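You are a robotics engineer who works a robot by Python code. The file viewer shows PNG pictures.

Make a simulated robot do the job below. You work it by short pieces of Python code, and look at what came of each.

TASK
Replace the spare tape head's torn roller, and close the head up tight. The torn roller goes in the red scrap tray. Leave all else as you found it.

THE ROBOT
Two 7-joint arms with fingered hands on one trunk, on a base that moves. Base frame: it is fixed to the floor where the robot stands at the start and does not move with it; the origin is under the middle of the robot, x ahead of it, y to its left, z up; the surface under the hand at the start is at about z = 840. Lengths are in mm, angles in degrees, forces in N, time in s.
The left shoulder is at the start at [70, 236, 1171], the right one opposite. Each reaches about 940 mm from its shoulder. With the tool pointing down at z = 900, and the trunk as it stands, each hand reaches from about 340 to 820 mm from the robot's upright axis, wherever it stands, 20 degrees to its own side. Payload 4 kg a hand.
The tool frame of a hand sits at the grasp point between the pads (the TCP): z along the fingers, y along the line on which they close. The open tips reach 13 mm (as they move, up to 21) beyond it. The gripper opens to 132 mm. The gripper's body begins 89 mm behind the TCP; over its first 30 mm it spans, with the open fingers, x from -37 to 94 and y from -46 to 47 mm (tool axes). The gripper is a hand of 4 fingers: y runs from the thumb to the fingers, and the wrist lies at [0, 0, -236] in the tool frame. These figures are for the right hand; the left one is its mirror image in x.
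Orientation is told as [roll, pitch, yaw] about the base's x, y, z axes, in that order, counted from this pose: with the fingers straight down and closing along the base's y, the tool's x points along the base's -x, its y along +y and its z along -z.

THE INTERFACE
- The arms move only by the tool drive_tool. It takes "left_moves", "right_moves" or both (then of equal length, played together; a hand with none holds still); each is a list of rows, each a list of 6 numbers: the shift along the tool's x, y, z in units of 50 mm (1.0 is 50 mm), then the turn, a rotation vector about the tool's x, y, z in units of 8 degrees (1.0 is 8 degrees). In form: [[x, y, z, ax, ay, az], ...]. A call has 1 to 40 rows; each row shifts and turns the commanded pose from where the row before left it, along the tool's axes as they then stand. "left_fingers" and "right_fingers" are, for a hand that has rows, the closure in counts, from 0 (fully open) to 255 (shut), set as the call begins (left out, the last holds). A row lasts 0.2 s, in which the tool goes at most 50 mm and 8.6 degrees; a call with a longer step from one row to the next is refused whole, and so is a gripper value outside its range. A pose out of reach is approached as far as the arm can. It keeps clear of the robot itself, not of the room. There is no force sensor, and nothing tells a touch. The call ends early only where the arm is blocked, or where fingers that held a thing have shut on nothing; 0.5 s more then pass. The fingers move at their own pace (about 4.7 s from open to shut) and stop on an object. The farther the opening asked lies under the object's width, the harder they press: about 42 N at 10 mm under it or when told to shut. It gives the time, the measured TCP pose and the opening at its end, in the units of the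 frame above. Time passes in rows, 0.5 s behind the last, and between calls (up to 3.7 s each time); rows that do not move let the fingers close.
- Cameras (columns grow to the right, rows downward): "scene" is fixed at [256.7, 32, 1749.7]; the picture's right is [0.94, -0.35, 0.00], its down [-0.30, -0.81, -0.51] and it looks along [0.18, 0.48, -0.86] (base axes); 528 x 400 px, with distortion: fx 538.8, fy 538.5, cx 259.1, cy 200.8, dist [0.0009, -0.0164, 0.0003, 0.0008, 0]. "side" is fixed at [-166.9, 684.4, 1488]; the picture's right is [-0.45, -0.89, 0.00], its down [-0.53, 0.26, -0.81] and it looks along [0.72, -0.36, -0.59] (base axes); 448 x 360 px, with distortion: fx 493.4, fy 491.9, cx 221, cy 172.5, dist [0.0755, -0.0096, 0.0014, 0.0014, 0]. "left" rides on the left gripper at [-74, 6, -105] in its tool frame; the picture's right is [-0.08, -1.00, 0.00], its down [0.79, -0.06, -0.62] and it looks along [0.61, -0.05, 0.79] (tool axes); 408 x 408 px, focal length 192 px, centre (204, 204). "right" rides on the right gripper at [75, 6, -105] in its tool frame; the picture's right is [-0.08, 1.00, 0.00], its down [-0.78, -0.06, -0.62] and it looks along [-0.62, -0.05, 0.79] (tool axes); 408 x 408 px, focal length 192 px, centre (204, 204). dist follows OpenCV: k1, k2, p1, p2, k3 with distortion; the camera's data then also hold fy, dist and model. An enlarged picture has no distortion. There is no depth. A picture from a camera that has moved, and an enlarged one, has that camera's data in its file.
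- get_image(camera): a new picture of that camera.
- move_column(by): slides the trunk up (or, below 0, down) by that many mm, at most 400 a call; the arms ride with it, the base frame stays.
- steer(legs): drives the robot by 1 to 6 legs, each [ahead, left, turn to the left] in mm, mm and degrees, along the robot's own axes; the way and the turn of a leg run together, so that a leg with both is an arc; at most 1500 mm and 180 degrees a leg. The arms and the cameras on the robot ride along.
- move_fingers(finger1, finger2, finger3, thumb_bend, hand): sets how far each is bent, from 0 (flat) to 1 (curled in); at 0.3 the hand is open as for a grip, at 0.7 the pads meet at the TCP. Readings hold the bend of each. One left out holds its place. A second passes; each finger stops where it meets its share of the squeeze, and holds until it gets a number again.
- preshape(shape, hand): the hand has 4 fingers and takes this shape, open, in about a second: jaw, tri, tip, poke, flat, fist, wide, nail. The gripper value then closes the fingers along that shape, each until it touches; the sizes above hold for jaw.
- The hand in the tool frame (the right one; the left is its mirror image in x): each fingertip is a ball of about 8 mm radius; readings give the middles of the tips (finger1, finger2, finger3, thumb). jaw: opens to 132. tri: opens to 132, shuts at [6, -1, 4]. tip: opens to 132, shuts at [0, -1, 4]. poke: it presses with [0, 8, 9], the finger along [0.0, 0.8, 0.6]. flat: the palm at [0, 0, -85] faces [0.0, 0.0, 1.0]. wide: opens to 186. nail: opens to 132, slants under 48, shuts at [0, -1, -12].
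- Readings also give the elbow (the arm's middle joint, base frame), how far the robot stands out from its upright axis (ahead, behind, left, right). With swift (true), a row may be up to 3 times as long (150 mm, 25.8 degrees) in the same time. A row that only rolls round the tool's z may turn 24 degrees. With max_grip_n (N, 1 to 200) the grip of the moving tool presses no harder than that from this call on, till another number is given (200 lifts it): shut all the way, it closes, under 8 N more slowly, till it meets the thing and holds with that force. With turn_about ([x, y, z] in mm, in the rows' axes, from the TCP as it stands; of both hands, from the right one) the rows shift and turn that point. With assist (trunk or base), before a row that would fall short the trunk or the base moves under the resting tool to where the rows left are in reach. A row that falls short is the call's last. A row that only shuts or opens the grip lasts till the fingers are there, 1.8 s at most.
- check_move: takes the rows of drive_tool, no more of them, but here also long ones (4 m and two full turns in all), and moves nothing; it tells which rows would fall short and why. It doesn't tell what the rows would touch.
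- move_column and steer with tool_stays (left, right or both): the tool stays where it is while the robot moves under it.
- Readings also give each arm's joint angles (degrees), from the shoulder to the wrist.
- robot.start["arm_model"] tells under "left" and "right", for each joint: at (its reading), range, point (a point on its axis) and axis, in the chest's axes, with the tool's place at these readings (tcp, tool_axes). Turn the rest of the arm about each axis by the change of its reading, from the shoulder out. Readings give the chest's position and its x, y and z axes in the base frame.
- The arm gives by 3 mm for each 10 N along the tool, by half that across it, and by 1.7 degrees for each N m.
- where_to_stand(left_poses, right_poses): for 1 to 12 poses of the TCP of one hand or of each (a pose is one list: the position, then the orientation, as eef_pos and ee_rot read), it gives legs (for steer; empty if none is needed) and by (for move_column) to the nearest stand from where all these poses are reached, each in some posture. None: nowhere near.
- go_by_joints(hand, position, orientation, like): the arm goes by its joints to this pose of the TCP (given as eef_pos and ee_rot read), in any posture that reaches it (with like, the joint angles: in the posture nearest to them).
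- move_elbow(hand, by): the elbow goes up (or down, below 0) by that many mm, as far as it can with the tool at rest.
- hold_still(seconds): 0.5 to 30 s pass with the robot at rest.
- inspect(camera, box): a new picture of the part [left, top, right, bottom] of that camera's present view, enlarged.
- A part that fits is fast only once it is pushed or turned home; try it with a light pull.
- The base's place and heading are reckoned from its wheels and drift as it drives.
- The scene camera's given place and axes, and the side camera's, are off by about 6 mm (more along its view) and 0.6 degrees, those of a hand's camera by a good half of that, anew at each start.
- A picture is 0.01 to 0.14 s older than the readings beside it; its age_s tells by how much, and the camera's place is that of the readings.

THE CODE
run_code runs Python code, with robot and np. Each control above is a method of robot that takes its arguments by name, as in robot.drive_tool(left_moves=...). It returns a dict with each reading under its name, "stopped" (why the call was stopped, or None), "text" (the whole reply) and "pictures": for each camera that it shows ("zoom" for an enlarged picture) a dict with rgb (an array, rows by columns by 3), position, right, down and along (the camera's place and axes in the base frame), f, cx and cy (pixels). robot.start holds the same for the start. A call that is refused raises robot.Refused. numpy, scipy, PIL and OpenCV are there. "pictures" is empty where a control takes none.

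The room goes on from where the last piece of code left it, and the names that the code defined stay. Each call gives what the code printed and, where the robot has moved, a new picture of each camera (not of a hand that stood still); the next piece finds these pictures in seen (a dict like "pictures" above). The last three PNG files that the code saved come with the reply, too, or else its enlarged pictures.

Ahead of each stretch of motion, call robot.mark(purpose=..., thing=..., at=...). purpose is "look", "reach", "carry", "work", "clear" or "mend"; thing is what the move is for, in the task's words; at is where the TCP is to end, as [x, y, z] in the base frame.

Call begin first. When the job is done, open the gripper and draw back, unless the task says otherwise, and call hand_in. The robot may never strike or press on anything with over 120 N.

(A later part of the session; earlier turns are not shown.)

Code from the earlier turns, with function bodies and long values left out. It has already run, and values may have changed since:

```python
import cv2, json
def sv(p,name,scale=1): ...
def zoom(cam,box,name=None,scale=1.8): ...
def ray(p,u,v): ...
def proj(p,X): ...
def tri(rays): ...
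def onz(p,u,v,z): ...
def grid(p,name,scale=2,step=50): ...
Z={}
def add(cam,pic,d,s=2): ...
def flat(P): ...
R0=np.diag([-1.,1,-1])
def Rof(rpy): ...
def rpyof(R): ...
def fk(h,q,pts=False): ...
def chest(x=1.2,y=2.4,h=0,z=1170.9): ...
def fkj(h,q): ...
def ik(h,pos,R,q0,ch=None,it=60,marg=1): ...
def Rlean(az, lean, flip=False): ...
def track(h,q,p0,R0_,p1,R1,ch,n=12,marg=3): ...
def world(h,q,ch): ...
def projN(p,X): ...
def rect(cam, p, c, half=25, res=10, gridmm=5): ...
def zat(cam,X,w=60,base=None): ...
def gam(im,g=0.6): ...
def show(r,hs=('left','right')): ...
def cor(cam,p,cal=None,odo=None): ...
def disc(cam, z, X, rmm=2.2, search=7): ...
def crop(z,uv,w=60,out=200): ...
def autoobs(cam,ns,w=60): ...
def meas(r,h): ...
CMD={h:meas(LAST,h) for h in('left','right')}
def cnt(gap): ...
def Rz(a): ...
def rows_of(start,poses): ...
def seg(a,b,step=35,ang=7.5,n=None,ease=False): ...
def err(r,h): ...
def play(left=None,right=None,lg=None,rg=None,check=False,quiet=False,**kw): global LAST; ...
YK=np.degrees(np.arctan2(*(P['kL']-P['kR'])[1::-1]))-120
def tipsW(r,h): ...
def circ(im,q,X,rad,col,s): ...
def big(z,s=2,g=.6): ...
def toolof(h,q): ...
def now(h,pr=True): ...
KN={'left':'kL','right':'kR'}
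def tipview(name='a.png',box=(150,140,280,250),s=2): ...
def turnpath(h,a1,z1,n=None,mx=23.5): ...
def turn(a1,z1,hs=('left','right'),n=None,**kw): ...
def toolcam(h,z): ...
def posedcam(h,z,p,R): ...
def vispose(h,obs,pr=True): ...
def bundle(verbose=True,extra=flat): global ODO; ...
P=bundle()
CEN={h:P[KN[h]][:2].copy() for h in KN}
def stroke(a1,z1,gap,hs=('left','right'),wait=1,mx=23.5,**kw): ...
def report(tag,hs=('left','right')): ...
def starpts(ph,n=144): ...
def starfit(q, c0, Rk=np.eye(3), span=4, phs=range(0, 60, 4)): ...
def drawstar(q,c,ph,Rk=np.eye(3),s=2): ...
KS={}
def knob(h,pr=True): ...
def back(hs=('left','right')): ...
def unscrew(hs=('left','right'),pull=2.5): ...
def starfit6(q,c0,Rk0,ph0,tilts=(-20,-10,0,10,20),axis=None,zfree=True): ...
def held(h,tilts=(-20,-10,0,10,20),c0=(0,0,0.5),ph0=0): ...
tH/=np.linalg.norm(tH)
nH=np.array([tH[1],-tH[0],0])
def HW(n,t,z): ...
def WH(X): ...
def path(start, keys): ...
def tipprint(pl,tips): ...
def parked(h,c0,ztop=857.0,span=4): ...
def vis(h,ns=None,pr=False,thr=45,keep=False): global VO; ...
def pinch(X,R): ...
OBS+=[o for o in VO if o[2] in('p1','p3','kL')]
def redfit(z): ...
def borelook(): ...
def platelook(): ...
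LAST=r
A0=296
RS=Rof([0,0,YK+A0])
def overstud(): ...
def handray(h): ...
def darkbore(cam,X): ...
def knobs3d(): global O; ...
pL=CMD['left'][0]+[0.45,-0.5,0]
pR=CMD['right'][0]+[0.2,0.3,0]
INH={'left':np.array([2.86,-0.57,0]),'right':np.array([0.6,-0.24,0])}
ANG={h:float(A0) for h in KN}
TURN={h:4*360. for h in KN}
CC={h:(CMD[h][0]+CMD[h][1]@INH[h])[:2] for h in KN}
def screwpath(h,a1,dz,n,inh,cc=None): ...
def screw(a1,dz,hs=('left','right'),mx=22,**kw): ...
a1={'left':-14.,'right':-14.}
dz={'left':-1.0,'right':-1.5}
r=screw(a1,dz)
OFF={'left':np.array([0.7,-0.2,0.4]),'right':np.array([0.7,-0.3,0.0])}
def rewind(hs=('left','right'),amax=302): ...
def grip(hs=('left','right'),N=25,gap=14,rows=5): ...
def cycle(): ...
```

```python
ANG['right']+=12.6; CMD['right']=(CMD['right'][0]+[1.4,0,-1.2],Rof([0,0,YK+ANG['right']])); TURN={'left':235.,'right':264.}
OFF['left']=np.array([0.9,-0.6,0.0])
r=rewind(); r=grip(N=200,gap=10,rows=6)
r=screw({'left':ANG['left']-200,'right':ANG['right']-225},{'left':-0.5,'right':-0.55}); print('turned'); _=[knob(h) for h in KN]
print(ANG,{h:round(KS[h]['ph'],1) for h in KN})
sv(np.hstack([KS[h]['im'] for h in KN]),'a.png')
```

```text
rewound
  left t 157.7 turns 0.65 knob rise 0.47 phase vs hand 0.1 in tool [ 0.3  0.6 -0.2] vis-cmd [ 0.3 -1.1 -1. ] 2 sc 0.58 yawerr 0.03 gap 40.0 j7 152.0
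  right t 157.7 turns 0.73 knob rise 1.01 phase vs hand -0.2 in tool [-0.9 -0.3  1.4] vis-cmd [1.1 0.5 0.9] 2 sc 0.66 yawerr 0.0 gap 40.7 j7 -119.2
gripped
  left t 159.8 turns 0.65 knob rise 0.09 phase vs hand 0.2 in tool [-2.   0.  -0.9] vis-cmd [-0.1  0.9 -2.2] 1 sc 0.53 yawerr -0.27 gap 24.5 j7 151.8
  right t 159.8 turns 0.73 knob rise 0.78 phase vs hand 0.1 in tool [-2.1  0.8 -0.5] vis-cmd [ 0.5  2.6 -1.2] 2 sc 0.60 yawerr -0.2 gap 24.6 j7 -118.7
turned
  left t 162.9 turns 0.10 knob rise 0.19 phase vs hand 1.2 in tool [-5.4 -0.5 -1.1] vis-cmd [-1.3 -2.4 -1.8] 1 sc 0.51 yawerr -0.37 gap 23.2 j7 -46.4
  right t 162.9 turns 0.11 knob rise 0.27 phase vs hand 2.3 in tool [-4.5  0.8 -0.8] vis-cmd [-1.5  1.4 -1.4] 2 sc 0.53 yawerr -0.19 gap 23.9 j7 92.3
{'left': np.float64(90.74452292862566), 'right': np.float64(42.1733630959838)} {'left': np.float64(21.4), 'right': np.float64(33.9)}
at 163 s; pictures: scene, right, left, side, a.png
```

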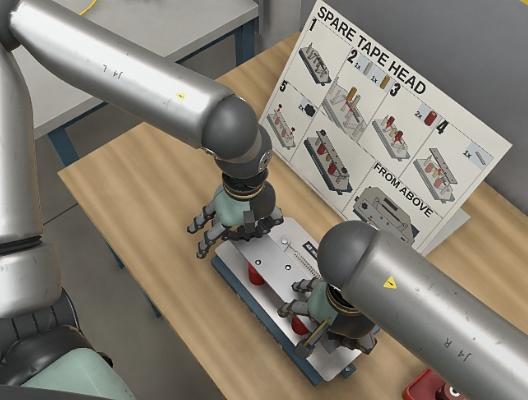

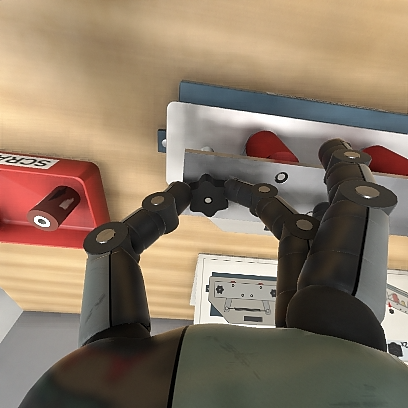

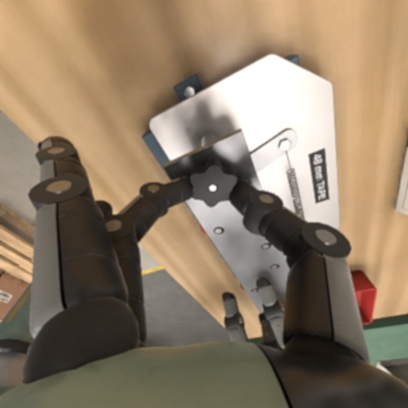

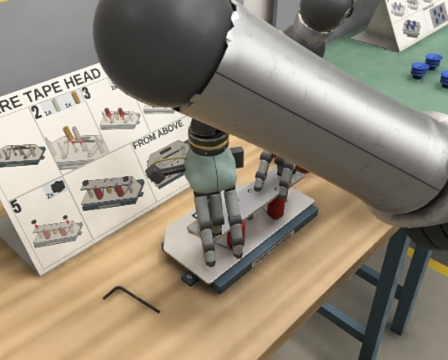

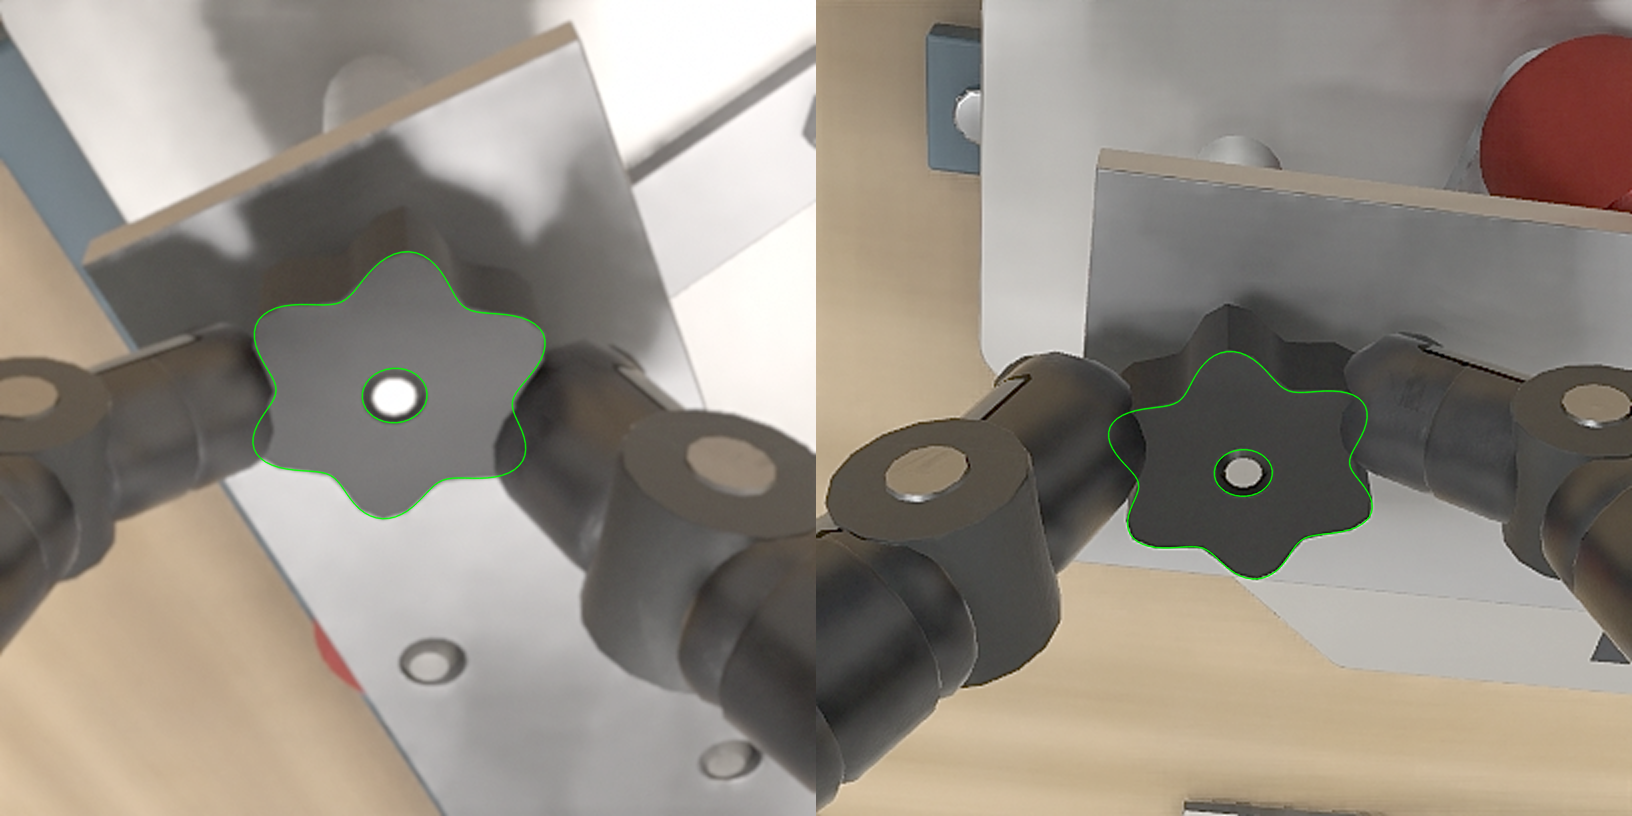

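```python
def tighten(da,hs=('left','right'),dz=0,**kw):
    pl={}; n=int(np.ceil(max(da.values())/8))
    ph0={h:KS[h]['ph'] for h in hs}
    for h in hs:
        INH[h]=KS[h]['tool']*[.85,1,0]; pl[h]=screwpath(h,ANG[h]-da[h],dz,n,INH[h],CEN[h]-OFF[h][:2])
    r=play(pl.get('left'),pl.get('right'),quiet=True,**kw)
    for h in hs:
        ANG[h]-=da[h]; TURN[h]=max(0,TURN[h]-da[h]); knob(h); print('   hand turned',da[h],'knob turned (mod 60) %.1f'%((ph0[h]-KS[h]['ph'])%60),'lobe %.1f'%KS[h]['ph'],'ANG %.1f'%ANG[h], 'tips',LAST[h+'_fingertips'][1],LAST[h+'_fingertips'][3]); now(h)
    sv(np.hstack([KS[h]['im'] for h in KN]),'a.png'); return r
r=tighten({'left':48,'right':52})
```

```text
left t 164.7 turns 0.00 knob rise -0.15 phase vs hand 2.2 in tool [-5.7 -0.9  0.2] vis-cmd [-0.  -1.  -0.7] 0 sc 0.44 yawerr 0.03 gap 23.4 j7 -94.2
   hand turned 48 knob turned (mod 60) 46.6 lobe 34.8 ANG 42.7 tips [0.0, 17.8, 5.1] [-0.3, -20.2, 2.0]
now left [375.4 430.4 946.7] [ 0.23  0.1  32.57] err [-0.  -1.  -0.7] [0.14 0.21 0.1 ] pic-read [ 0.4 -0.1  0.6]
  right t 164.7 turns 0.00 knob rise 0.22 phase vs hand 2.0 in tool [-5.   0.5 -0.5] vis-cmd [-0.4  0.3 -1.1] 2 sc 0.51 yawerr -0.49 gap 23.9 j7 144.8
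   hand turned 52 knob turned (mod 60) 52.5 lobe 41.4 ANG -9.8 tips [0.1, 19.1, 4.5] [-0.1, -19.3, 2.3]
now right [447.8 231.9 946.8] [ -0.29   0.37 -20.54] err [-1.   0.9 -0.7] [-0.15  0.45 -0.44] pic-read [ 0.2  0.6 -0.6]
at 165 s; pictures: scene, right, left, side, a.png
```

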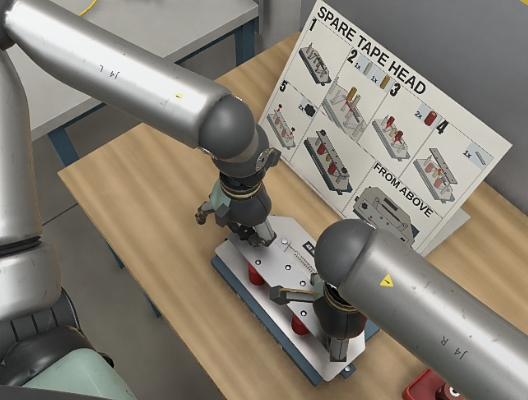

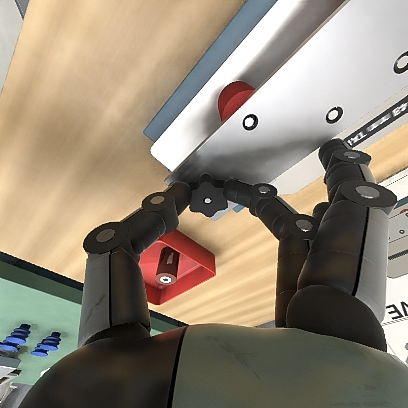

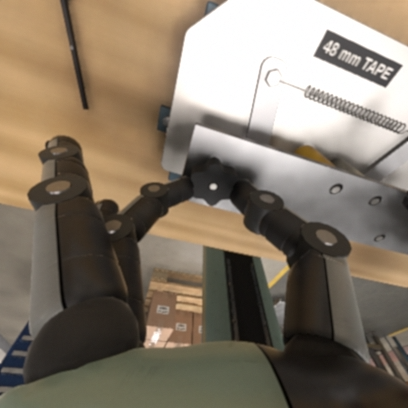

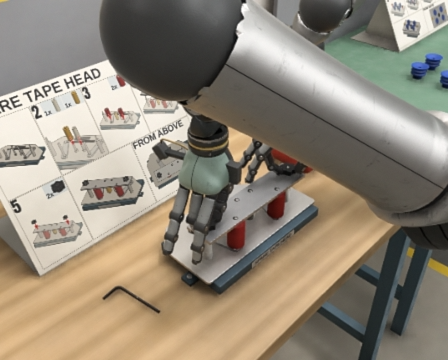

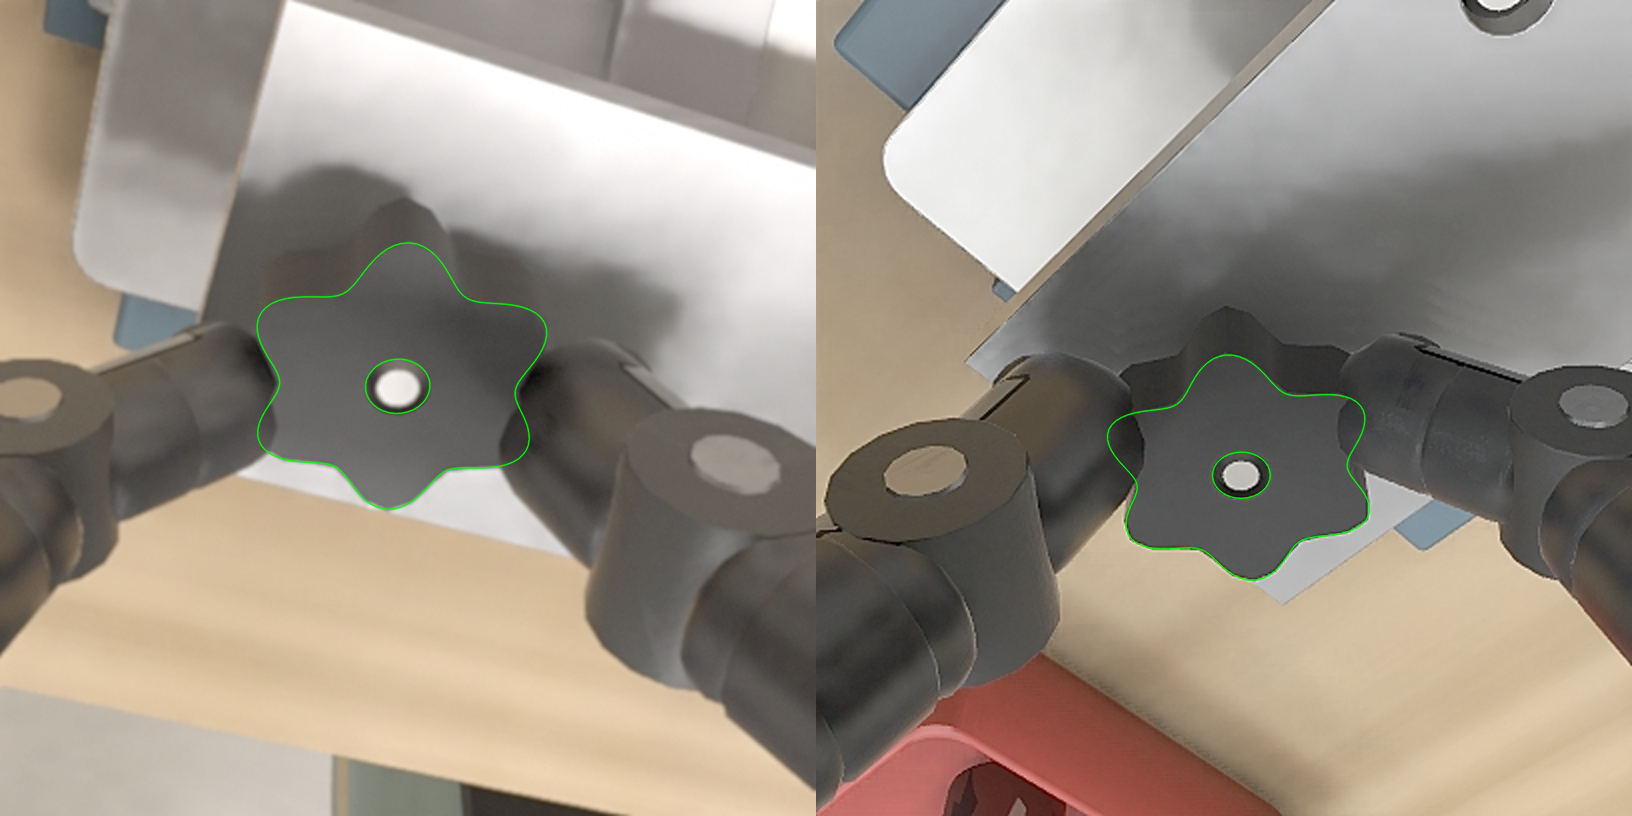

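```python
r=tighten({'left':22,'right':22})
```

```text
left t 165.8 turns 0.00 knob rise -0.03 phase vs hand 3.3 in tool [-6.5 -0.7 -0.2] vis-cmd [-0.7 -1.2 -1.1] 2 sc 0.52 yawerr 0.03 gap 23.0 j7 -116.3
   hand turned 22 knob turned (mod 60) 21.0 lobe 13.8 ANG 20.7 tips [0.0, 17.8, 5.1] [0.2, -20.4, 3.0]
now left [374.  432.5 946.4] [ 0.08 -0.02 10.52] err [-0.7 -1.  -1. ] [ 0.08 -0.    0.06] pic-read [ 0.9  1.  -1.4]
  right t 165.8 turns 0.00 knob rise 0.01 phase vs hand 3.5 in tool [-5.4 -0.1  0.1] vis-cmd [ 0.3  0.9 -0.8] 2 sc 0.55 yawerr -0.1 gap 24.1 j7 165.7
   hand turned 22 knob turned (mod 60) 20.1 lobe 21.3 ANG -31.8 tips [-1.0, 18.0, 3.7] [0.4, -21.1, 3.4]
now right [449.2 234.3 946.9] [ -0.18   0.   -42.23] err [ 0.1  1.4 -0.6] [-0.13  0.12 -0.12] pic-read [1.4 2.  0. ]
at 166 s; pictures: scene, right, left, side, a.png
```

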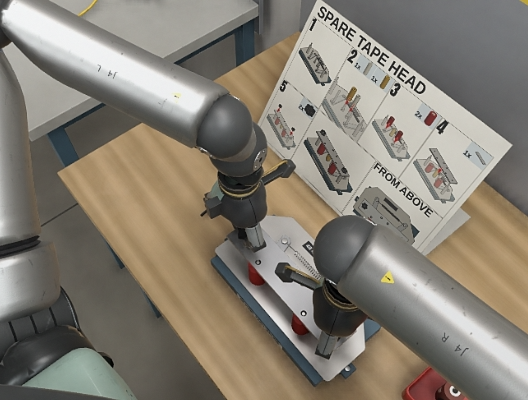

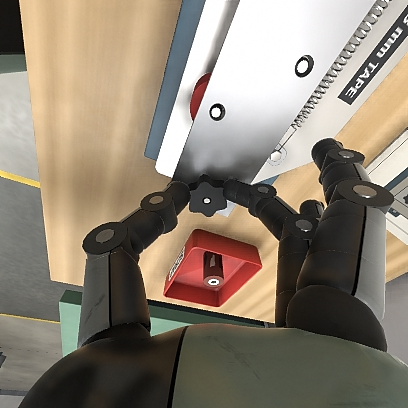

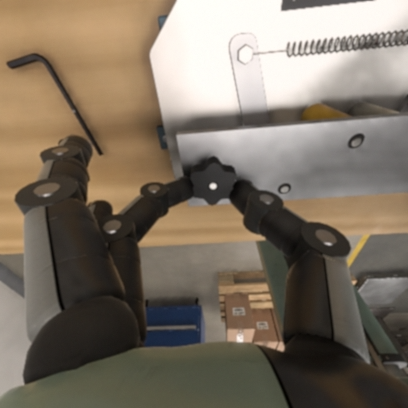

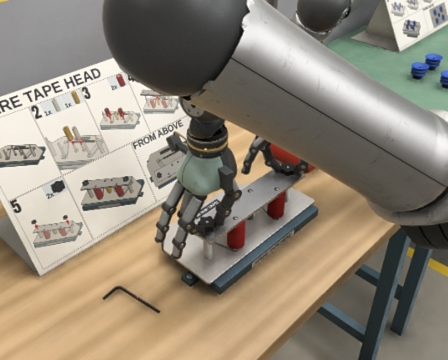

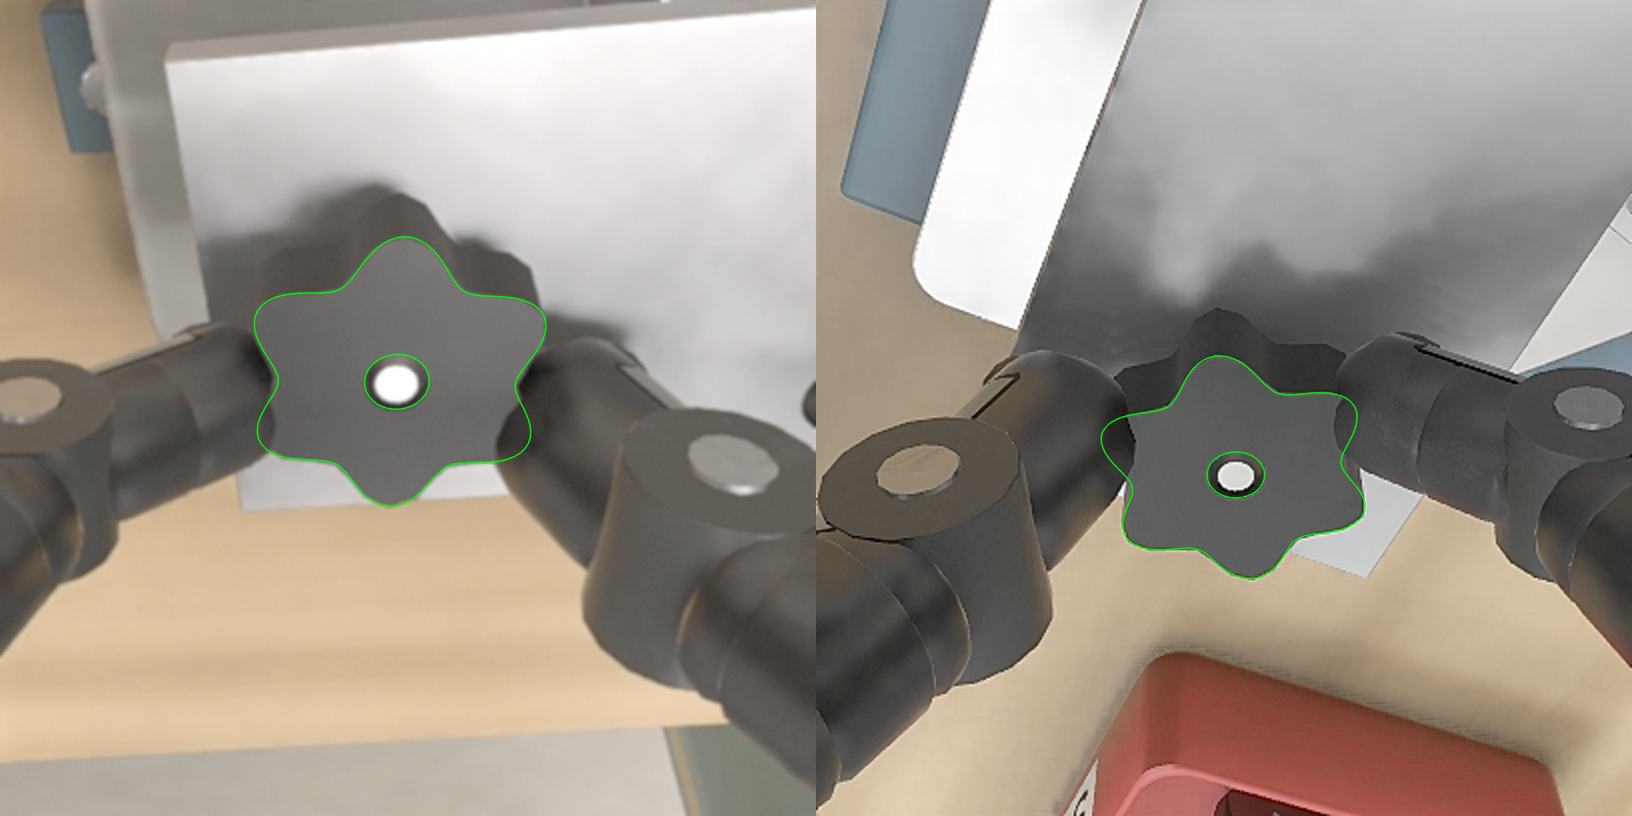

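```python
OFF['left']=np.array([0.3,-0.9,-0.6]); OFF['right']=np.array([0.6,0.2,0.0])
r=rewind(amax=100); r=grip(N=200,gap=10,rows=5)
print(ANG)
r=tighten({'left':32,'right':32})
```

```text
rewound
  left t 169.0 turns 0.00 knob rise -0.23 phase vs hand 0.2 in tool [-0.3 -0.2  1.1] vis-cmd [ 0.  -1.1 -0.5] 2 sc 0.58 yawerr 0.04 gap 41.8 j7 -53.9
  right t 169.0 turns 0.00 knob rise 0.21 phase vs hand -0.1 in tool [ 0.4 -0.3  0.8] vis-cmd [0.3 0.7 0.3] 2 sc 0.56 yawerr -0.23 gap 42.1 j7 47.6
gripped
  left t 171.1 turns 0.00 knob rise -0.05 phase vs hand 0.1 in tool [-2.1 -0.3 -0.2] vis-cmd [-0.6 -3.  -1.6] 1 sc 0.54 yawerr -0.16 gap 25.7 j7 -54.0
  right t 171.1 turns 0.00 knob rise 0.01 phase vs hand 0.1 in tool [-1.4  0.3  0.1] vis-cmd [ 0.5 -0.9 -0.6] 2 sc 0.47 yawerr -0.23 gap 26.5 j7 47.6
{'left': np.float64(84.03693056149854), 'right': np.float64(91.70888983203491)}
  left t 172.3 turns 0.00 knob rise -0.96 phase vs hand 4.7 in tool [-3.  -0.6  0.1] vis-cmd [-0.6 -1.7 -2.2] 0 sc 0.44 yawerr -0.06 gap 25.7 j7 -85.4
   hand turned 32 knob turned (mod 60) 27.3 lobe 46.4 ANG 52.0 tips [-0.4, 19.0, 4.2] [0.9, -20.0, 2.6]
now left [378.1 431.1 945.7] [ 0.25  0.26 41.74] err [-0.6 -1.7 -2.2] [ 0.01  0.36 -0.02] pic-read [ 0.5 -0.1 -1.3]
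  right t 172.3 turns 0.00 knob rise 1.00 phase vs hand 3.2 in tool [-2.  -0.  -0.5] vis-cmd [-0.7  0.3 -0.1] 0 sc 0.50 yawerr 0.37 gap 26.1 j7 77.6
   hand turned 32 knob turned (mod 60) 28.4 lobe 53.0 ANG 59.7 tips [0.0, 18.9, 3.4] [-0.3, -20.1, 1.7]
now right [451.6 229.1 947.2] [ 0.22  0.46 49.77] err [-0.7  0.3 -0.1] [-0.21  0.47  0.34] pic-read [ 1.1 -0.3 -0.7]
at 172 s; pictures: scene, right, left, side, a.png
```

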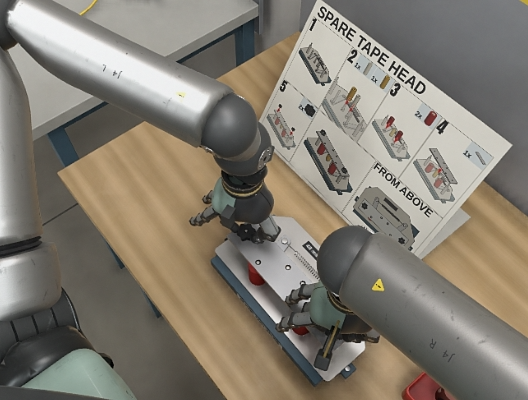

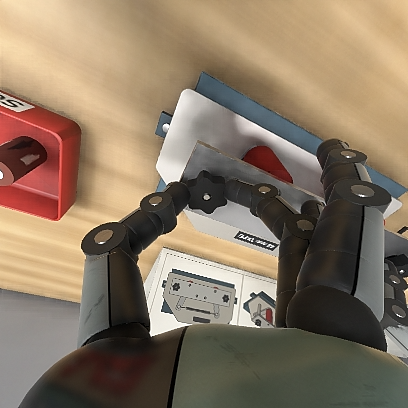

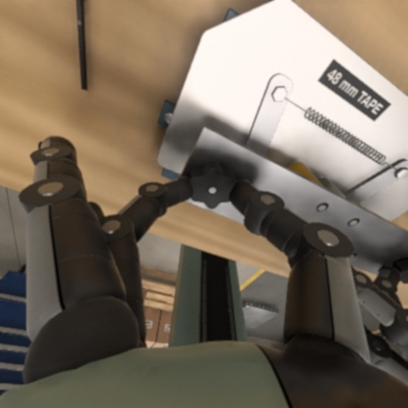

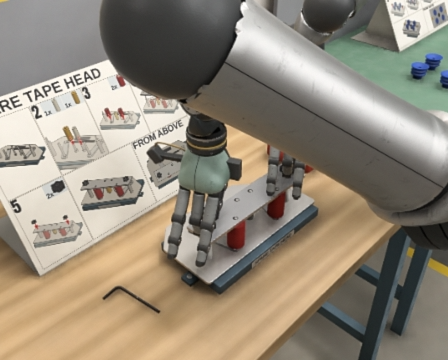

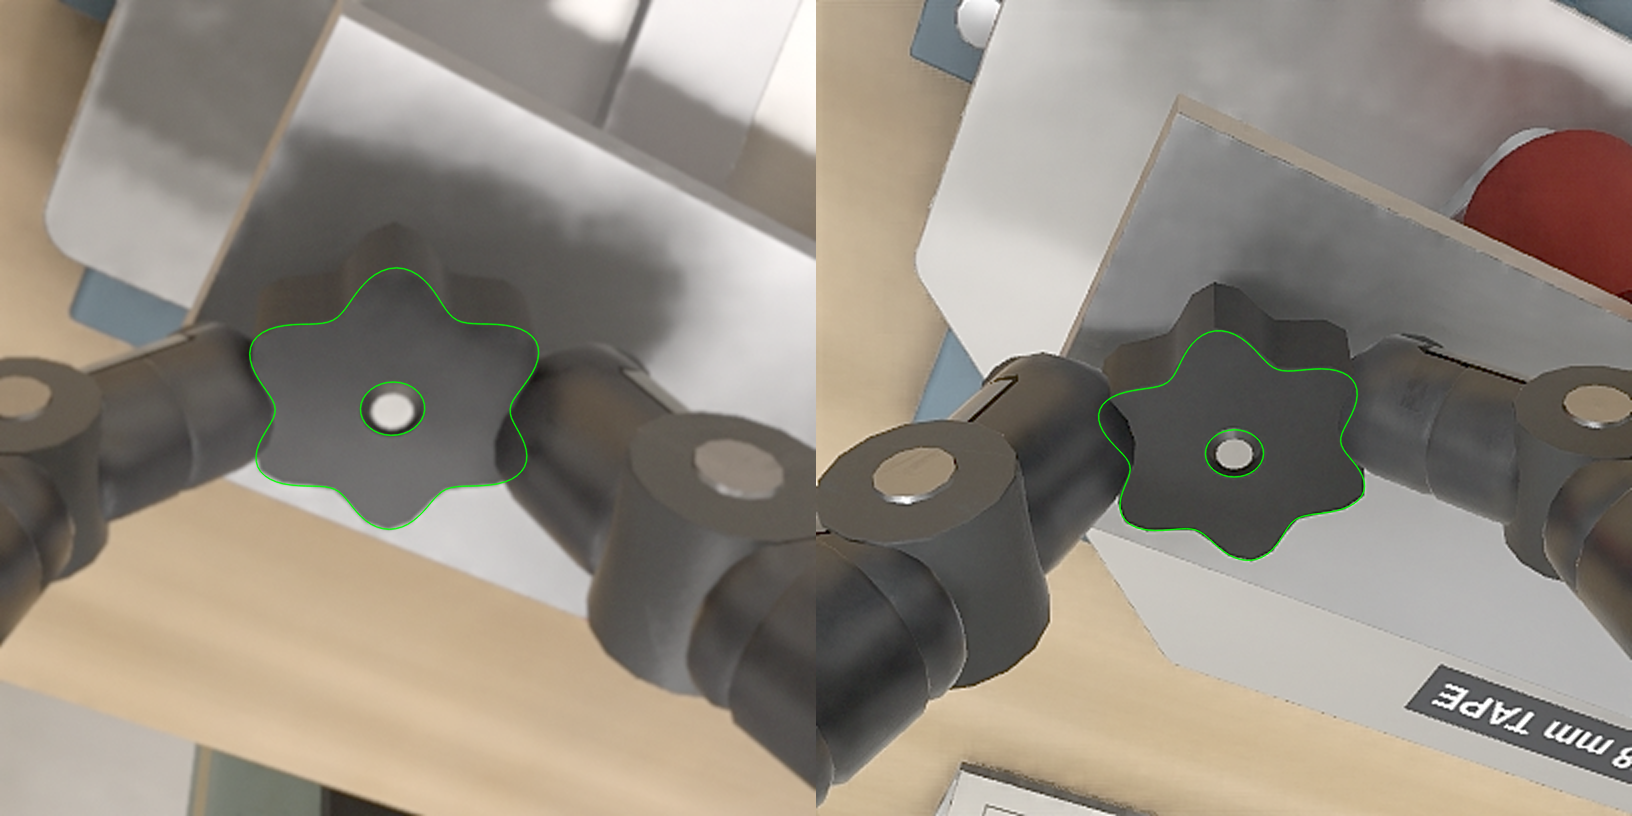

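```python
def studdepth(h,z,c0,ph0=None):
    q=toolcam(h,z); Rk=R0
    c,ph,sc=starfit(q,np.array(c0,float),Rk,span=2)
    uv=proj(q,c); g=cv2.cvtColor(z['rgb'],cv2.COLOR_RGB2GRAY).astype(float); ppm=q['f']/np.linalg.norm(c-q['position'])
    yy,xx=np.mgrid[:g.shape[0],:g.shape[1]]+.5; m=np.hypot(xx-uv[0],yy-uv[1])<3.3*ppm; top=np.median(g[np.hypot(xx-uv[0],yy-uv[1])<1*ppm])
    w=np.clip((g-0.6*top)/(0.25*top),0,1)*m; u,v=(w*xx).sum()/w.sum(),(w*yy).sum()/w.sum()
    o,d=ray(q,u,v); s=(c-o)[:2]@d[:2]/(d[:2]@d[:2]); X=o+s*d
    return c[2]-X[2],crop(dict(rgb=gam(z['rgb'])),uv,12*ppm,360)
ims=[]
for h in KN:
    for o in OBS:
        if o[0]==h and o[2]==KN[h] and not o[1].get('old') and o[1]['position'][2]<1090:
            p0,R_=toolof(h,o[1])
            if abs(rpyof(R_)[1])>5: continue
            d,im=studdepth(h,o[1],R_.T@(P[KN[h]]-p0)); print(h,'earlier',o[1]['position'][2],'stud above knob top %.2f'%d)
            if o[1]['position'][2]>1070: ims.append(im)
    z=zat(h,P[KN[h]],64); d,im=studdepth(h,z,KS[h]['tool']); print(h,'now %.2f'%d); ims.append(im)
sv(np.hstack(ims),'a.png')
```

```text
left earlier 1084.1 stud above knob top 0.23
left earlier 1051.3 stud above knob top -0.68
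left earlier 1050.8 stud above knob top -0.66
left now 0.23
right earlier 1084.4 stud above knob top 0.04
right earlier 1050.5 stud above knob top -0.81
right earlier 1052.8 stud above knob top -0.91
right now 0.10
at 172 s; pictures: a.png
```

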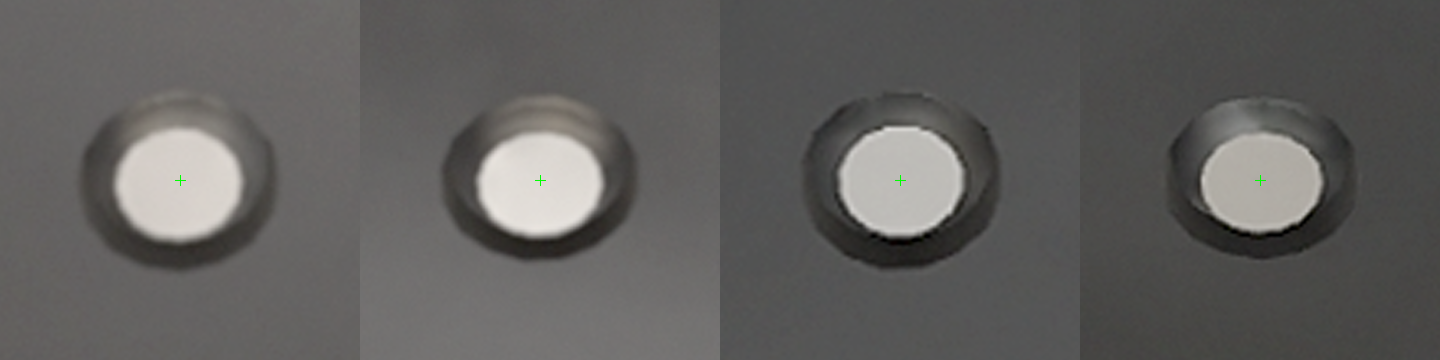

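```python
r=tighten({'left':24,'right':24},dz=0.3)
for h in KN:
    z=zat(h,P[KN[h]],64); d,im=studdepth(h,z,KS[h]['tool']); print(h,'stud above top %.2f'%d)
```

```text
left t 173.3 turns 0.00 knob rise -1.58 phase vs hand 8.3 in tool [-2.6 -1.   1.4] vis-cmd [ 0.3 -0.9 -1.7] 0 sc 0.54 yawerr 0.54 gap 25.6 j7 -108.9
   hand turned 24 knob turned (mod 60) 19.8 lobe 26.6 ANG 28.0 tips [-0.4, 19.0, 4.2] [0.4, -20.6, 2.1]
now left [377.9 432.7 946.5] [ 0.1   0.07 18.33] err [ 0.3 -0.9 -1.7] [0.08 0.1  0.57] pic-read [ 1.4  0.2 -0.1]
  right t 173.3 turns 0.00 knob rise 0.15 phase vs hand 9.6 in tool [-2.2 -0.2  0.5] vis-cmd [ 0.2 -0.1 -0.4] 1 sc 0.52 yawerr 0.27 gap 26.0 j7 100.0
   hand turned 24 knob turned (mod 60) 17.8 lobe 35.2 ANG 35.7 tips [0.0, 18.9, 3.4] [-0.3, -20.1, 1.7]
now right [451.4 229.4 947.4] [-0.15  0.7  25.62] err [ 0.1  0.2 -0.2] [-0.43  0.57  0.19] pic-read [-0.3  0.3 -0.4]
left stud above top 0.29
right stud above top -0.07
at 173 s; pictures: scene, right, left, side, a.png
```

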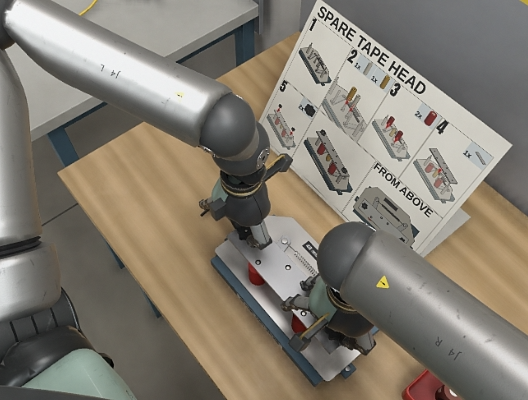

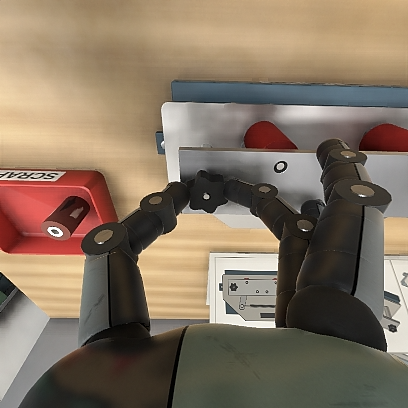

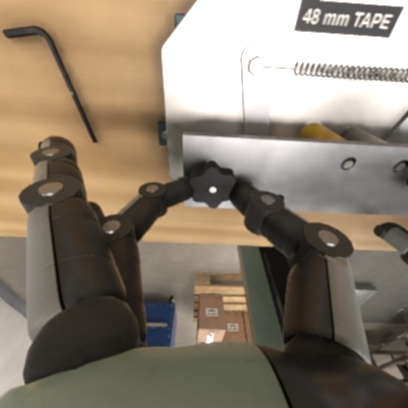

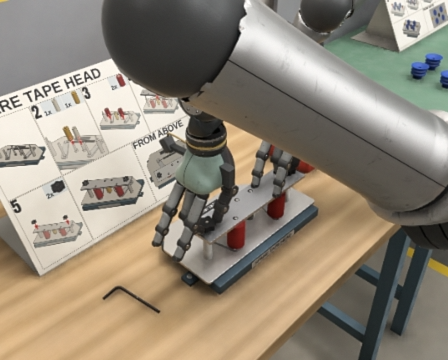

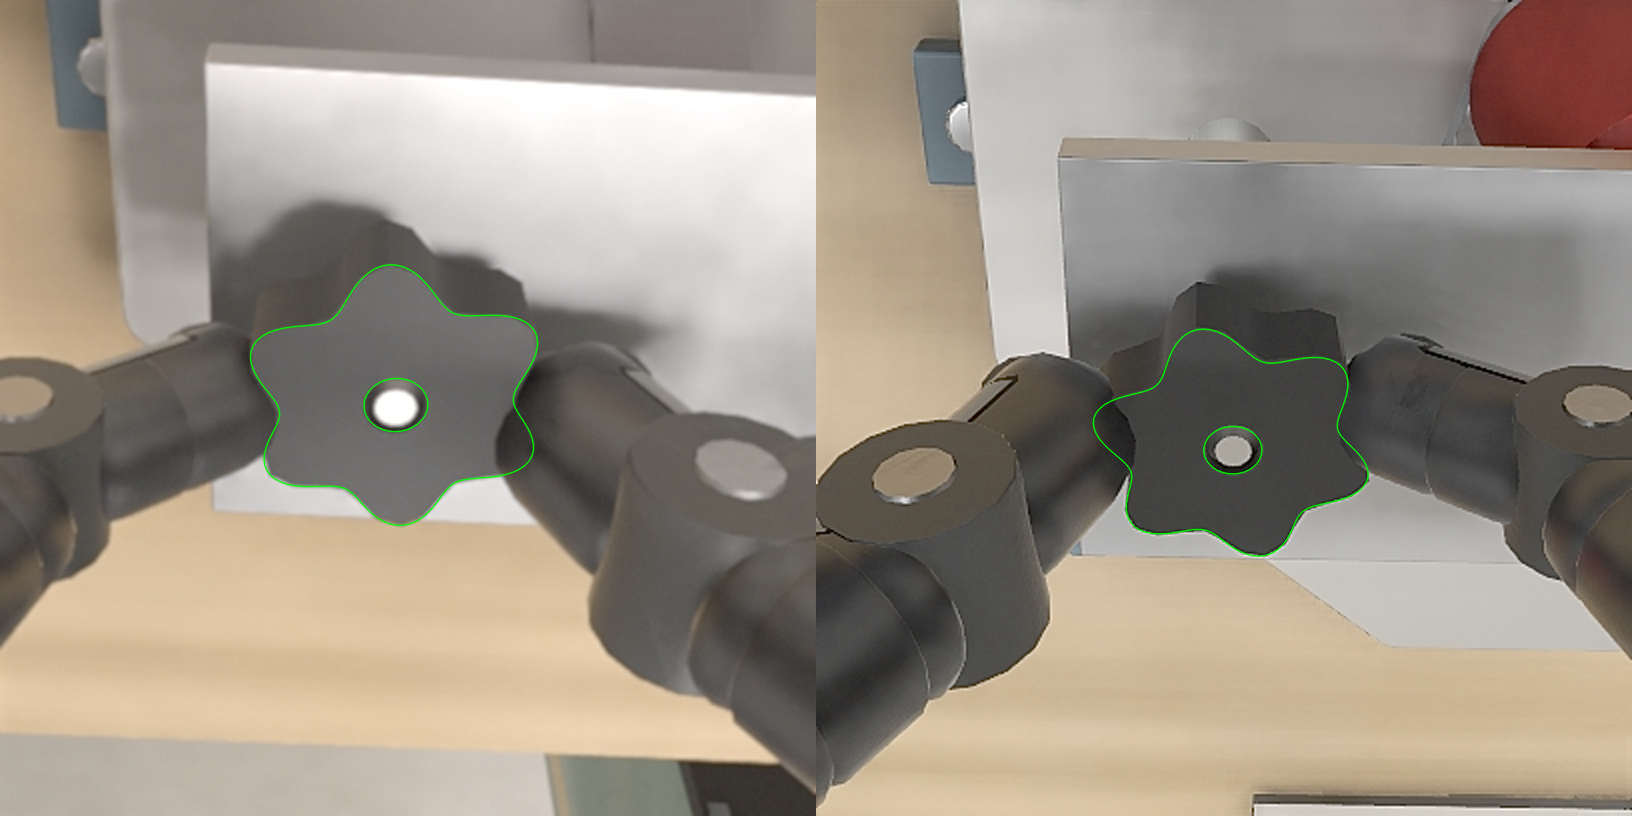

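```python
r=tighten({'left':32,'right':32},dz=0.0)
for h in KN:
    z=zat(h,P[KN[h]],64); d,im=studdepth(h,z,KS[h]['tool']); print(h,'stud above top %.2f'%d)
```

```text
left t 174.4 turns 0.00 knob rise -0.41 phase vs hand 19.1 in tool [-1.3 -0.7  0.8] vis-cmd [ 1.  -1.5 -1.2] 2 sc 0.49 yawerr 0.74 gap 25.6 j7 -140.6
   hand turned 32 knob turned (mod 60) 21.1 lobe 5.6 ANG -4.0 tips [0.4, 18.3, 3.6] [0.4, -20.6, 2.1]
now left [379.7 434.2 946.7] [  0.34  -0.03 -13.46] err [ 1.4 -1.2 -1.5] [ 0.32 -0.11  0.78] pic-read [ 0.7 -1.2 -0.1]
  right t 174.4 turns 0.00 knob rise -0.07 phase vs hand 19.5 in tool [-0.7  0.1  0.4] vis-cmd [ 1.7 -0.3 -0.7] 1 sc 0.53 yawerr 0.47 gap 26.0 j7 130.6
   hand turned 32 knob turned (mod 60) 21.8 lobe 13.4 ANG 3.7 tips [0.0, 18.9, 3.4] [-0.3, -20.1, 1.7]
now right [451.9 230.4 946.8] [-0.49  0.32 -6.08] err [ 0.9  0.1 -0.8] [-0.45  0.37  0.49] pic-read [-0.4 -0.3  0.2]
left stud above top 0.24
right stud above top 0.14
at 174 s; pictures: scene, right, left, side, a.png
```

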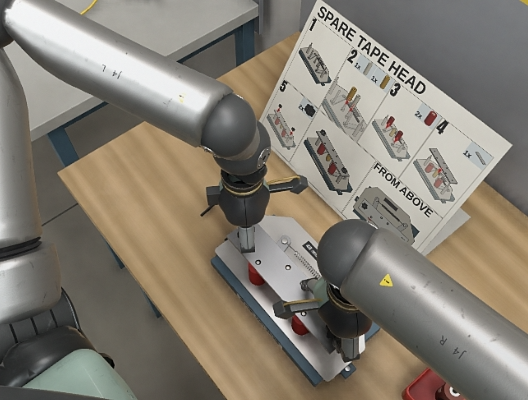

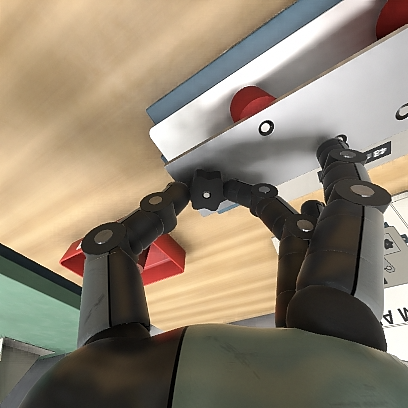

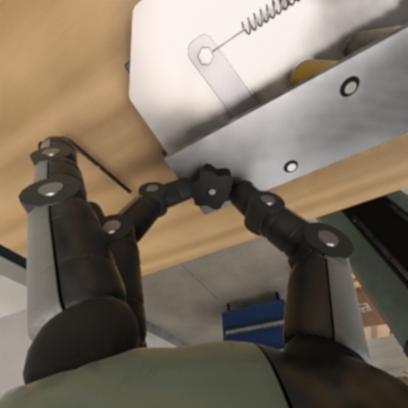

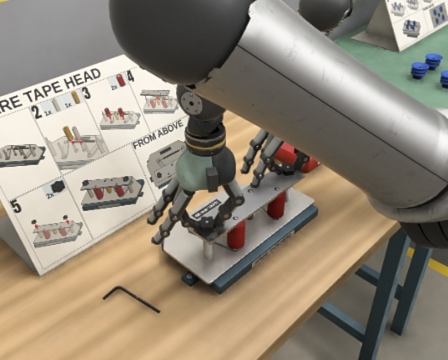

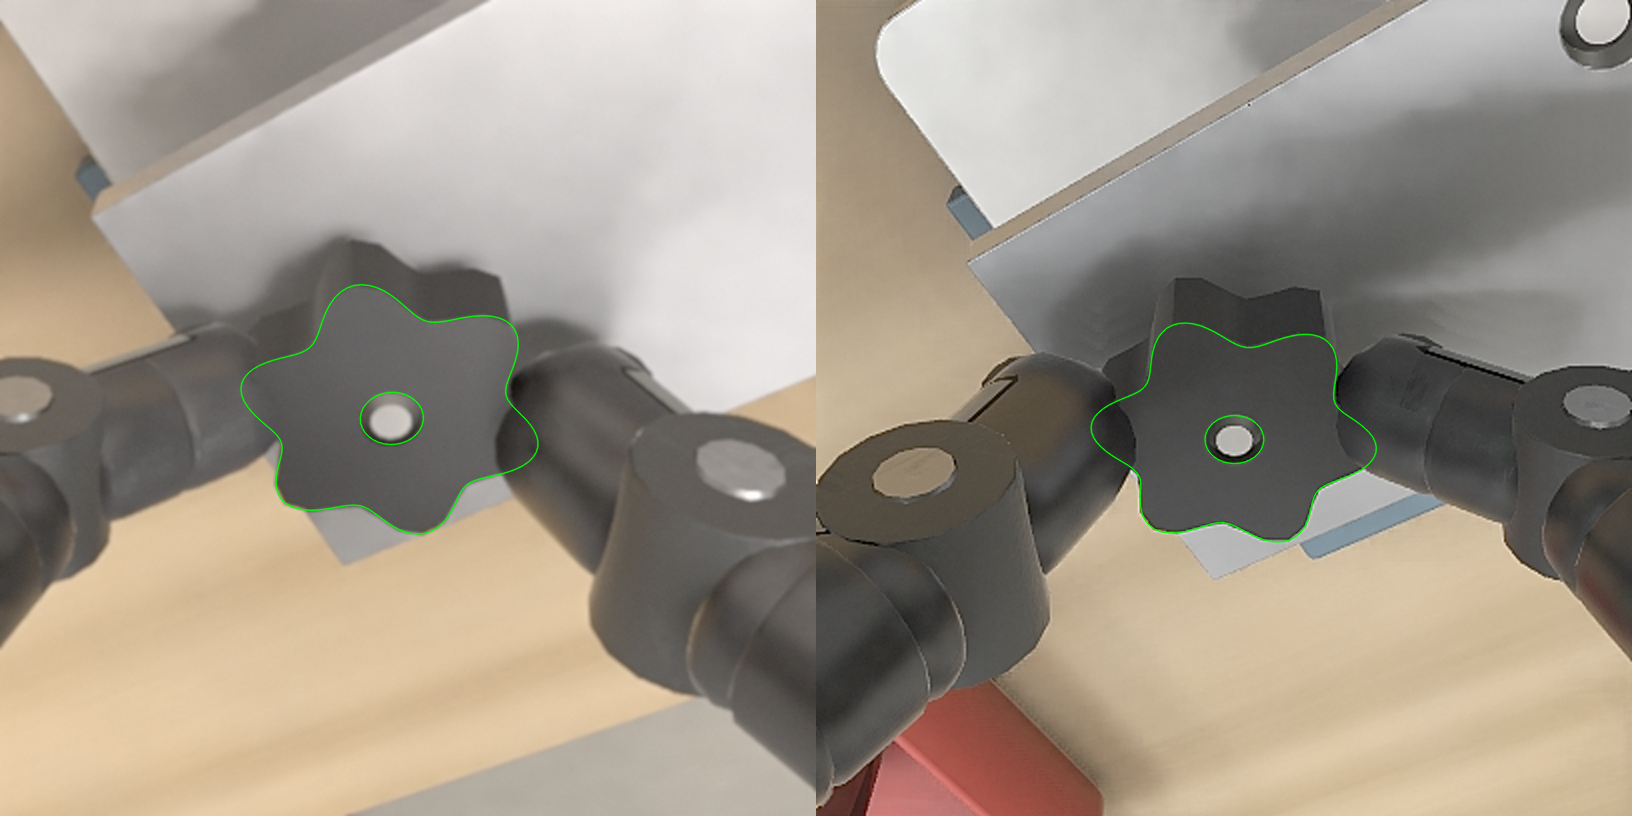

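```python
robot.mark(purpose='clear',thing='spare tape head',at=[350,475,1060])
pl={}
for h,d in(('left',-15*nH+50*tH),('right',-15*nH-70*tH)):
    p0,R_=CMD[h]; pl[h]=[CMD[h]]*2+path(CMD[h],[(3,p0+[0,0,40],R_),(7,p0+d+[0,0,115],None)])
play(pl['left'],pl['right'],check=True)
r=play(pl['left'],pl['right'],lg=80,rg=80)
z1=zoom('side',[155,150,330,300]); z2=zoom('scene',[200,200,390,390])
sv(np.hstack([big(z1,2,.8),big(Z['si_all0'],2,.8)]),'a.png'); sv(np.hstack([big(z2,1.7,.8),big(Z['sc_all0'],1.7,.8)]),'b.png')
ims=[]
for k in('kL','kR'):
    z=zat('side',P[k]-[0,0,5],44); ims.append(np.hstack([gam(z['rgb']),gam(Z['si_'+k]['rgb'])]))
    for nm,zz_ in(('now',z),('start',Z['si_'+k])):
        q=cor('side',zz_); c,ph,sc=starfit(q,P[k]-[0,0,.3],span=1); o=q['position']; d=c-o; s=(P[k]-o)[:2]@d[:2]/(d[:2]@d[:2]); print(k,nm,'top z %.2f lobe %.1f'%((o+s*d)[2],ph))
sv(np.vstack(ims),'c.png',1.4)
```

```text
every row is in reach
left fingertips at the last pose, as now bent (base frame): [[390.0, 555.0, 1063.0], [351.0, 494.0, 1058.0], [345.0, 565.0, 1062.0], [341.0, 456.0, 1060.0]]
right fingertips at the last pose, as now bent (base frame): [[447.0, 241.0, 1059.0], [463.0, 179.0, 1059.0], [493.0, 235.0, 1059.0], [459.0, 141.0, 1061.0]]
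t 178.3 stopped None base [85.7, 36.1, 19.5] chest [84.7, 36.6, 1170.4]
left [344.7, 474.8, 1062.0] [0.2, -0.1, -14.1] gap 77.9 q [-9.6, 132.4, 28.0, 126.9, -71.3, 40.1, -155.5] 
   tips [[-23.3, 103.2, -12.3], [-0.3, 47.9, 5.3], [23.0, 101.9, -12.0], [-0.3, -50.5, 2.9]] [0.01, 0.46, 0.02, 0.47]
right [462.0, 163.2, 1064.6] [-0.2, 0.2, -6.5] gap 80.4 q [136.8, 14.1, -103.7, 113.3, -69.2, 41.0, 127.5] 
   tips [[23.0, 101.0, -12.2], [0.4, 47.9, 5.6], [-22.6, 101.8, -11.8], [0.6, -49.3, 2.5]] [0.02, 0.46, 0.01, 0.46]
  err left [-2.6 -2.5 -1.2] [ 0.17 -0.15  0.14]
  err right [1.5 3.8 2. ] [-0.18  0.22  0.07]
kL now top z 946.28 lobe 6.1
kL start top z 946.33 lobe 49.5
kR now top z 946.43 lobe 13.6
kR start top z 946.46 lobe 49.9
at 178 s; pictures: scene, right, left, side, a.png, b.png, c.png
```

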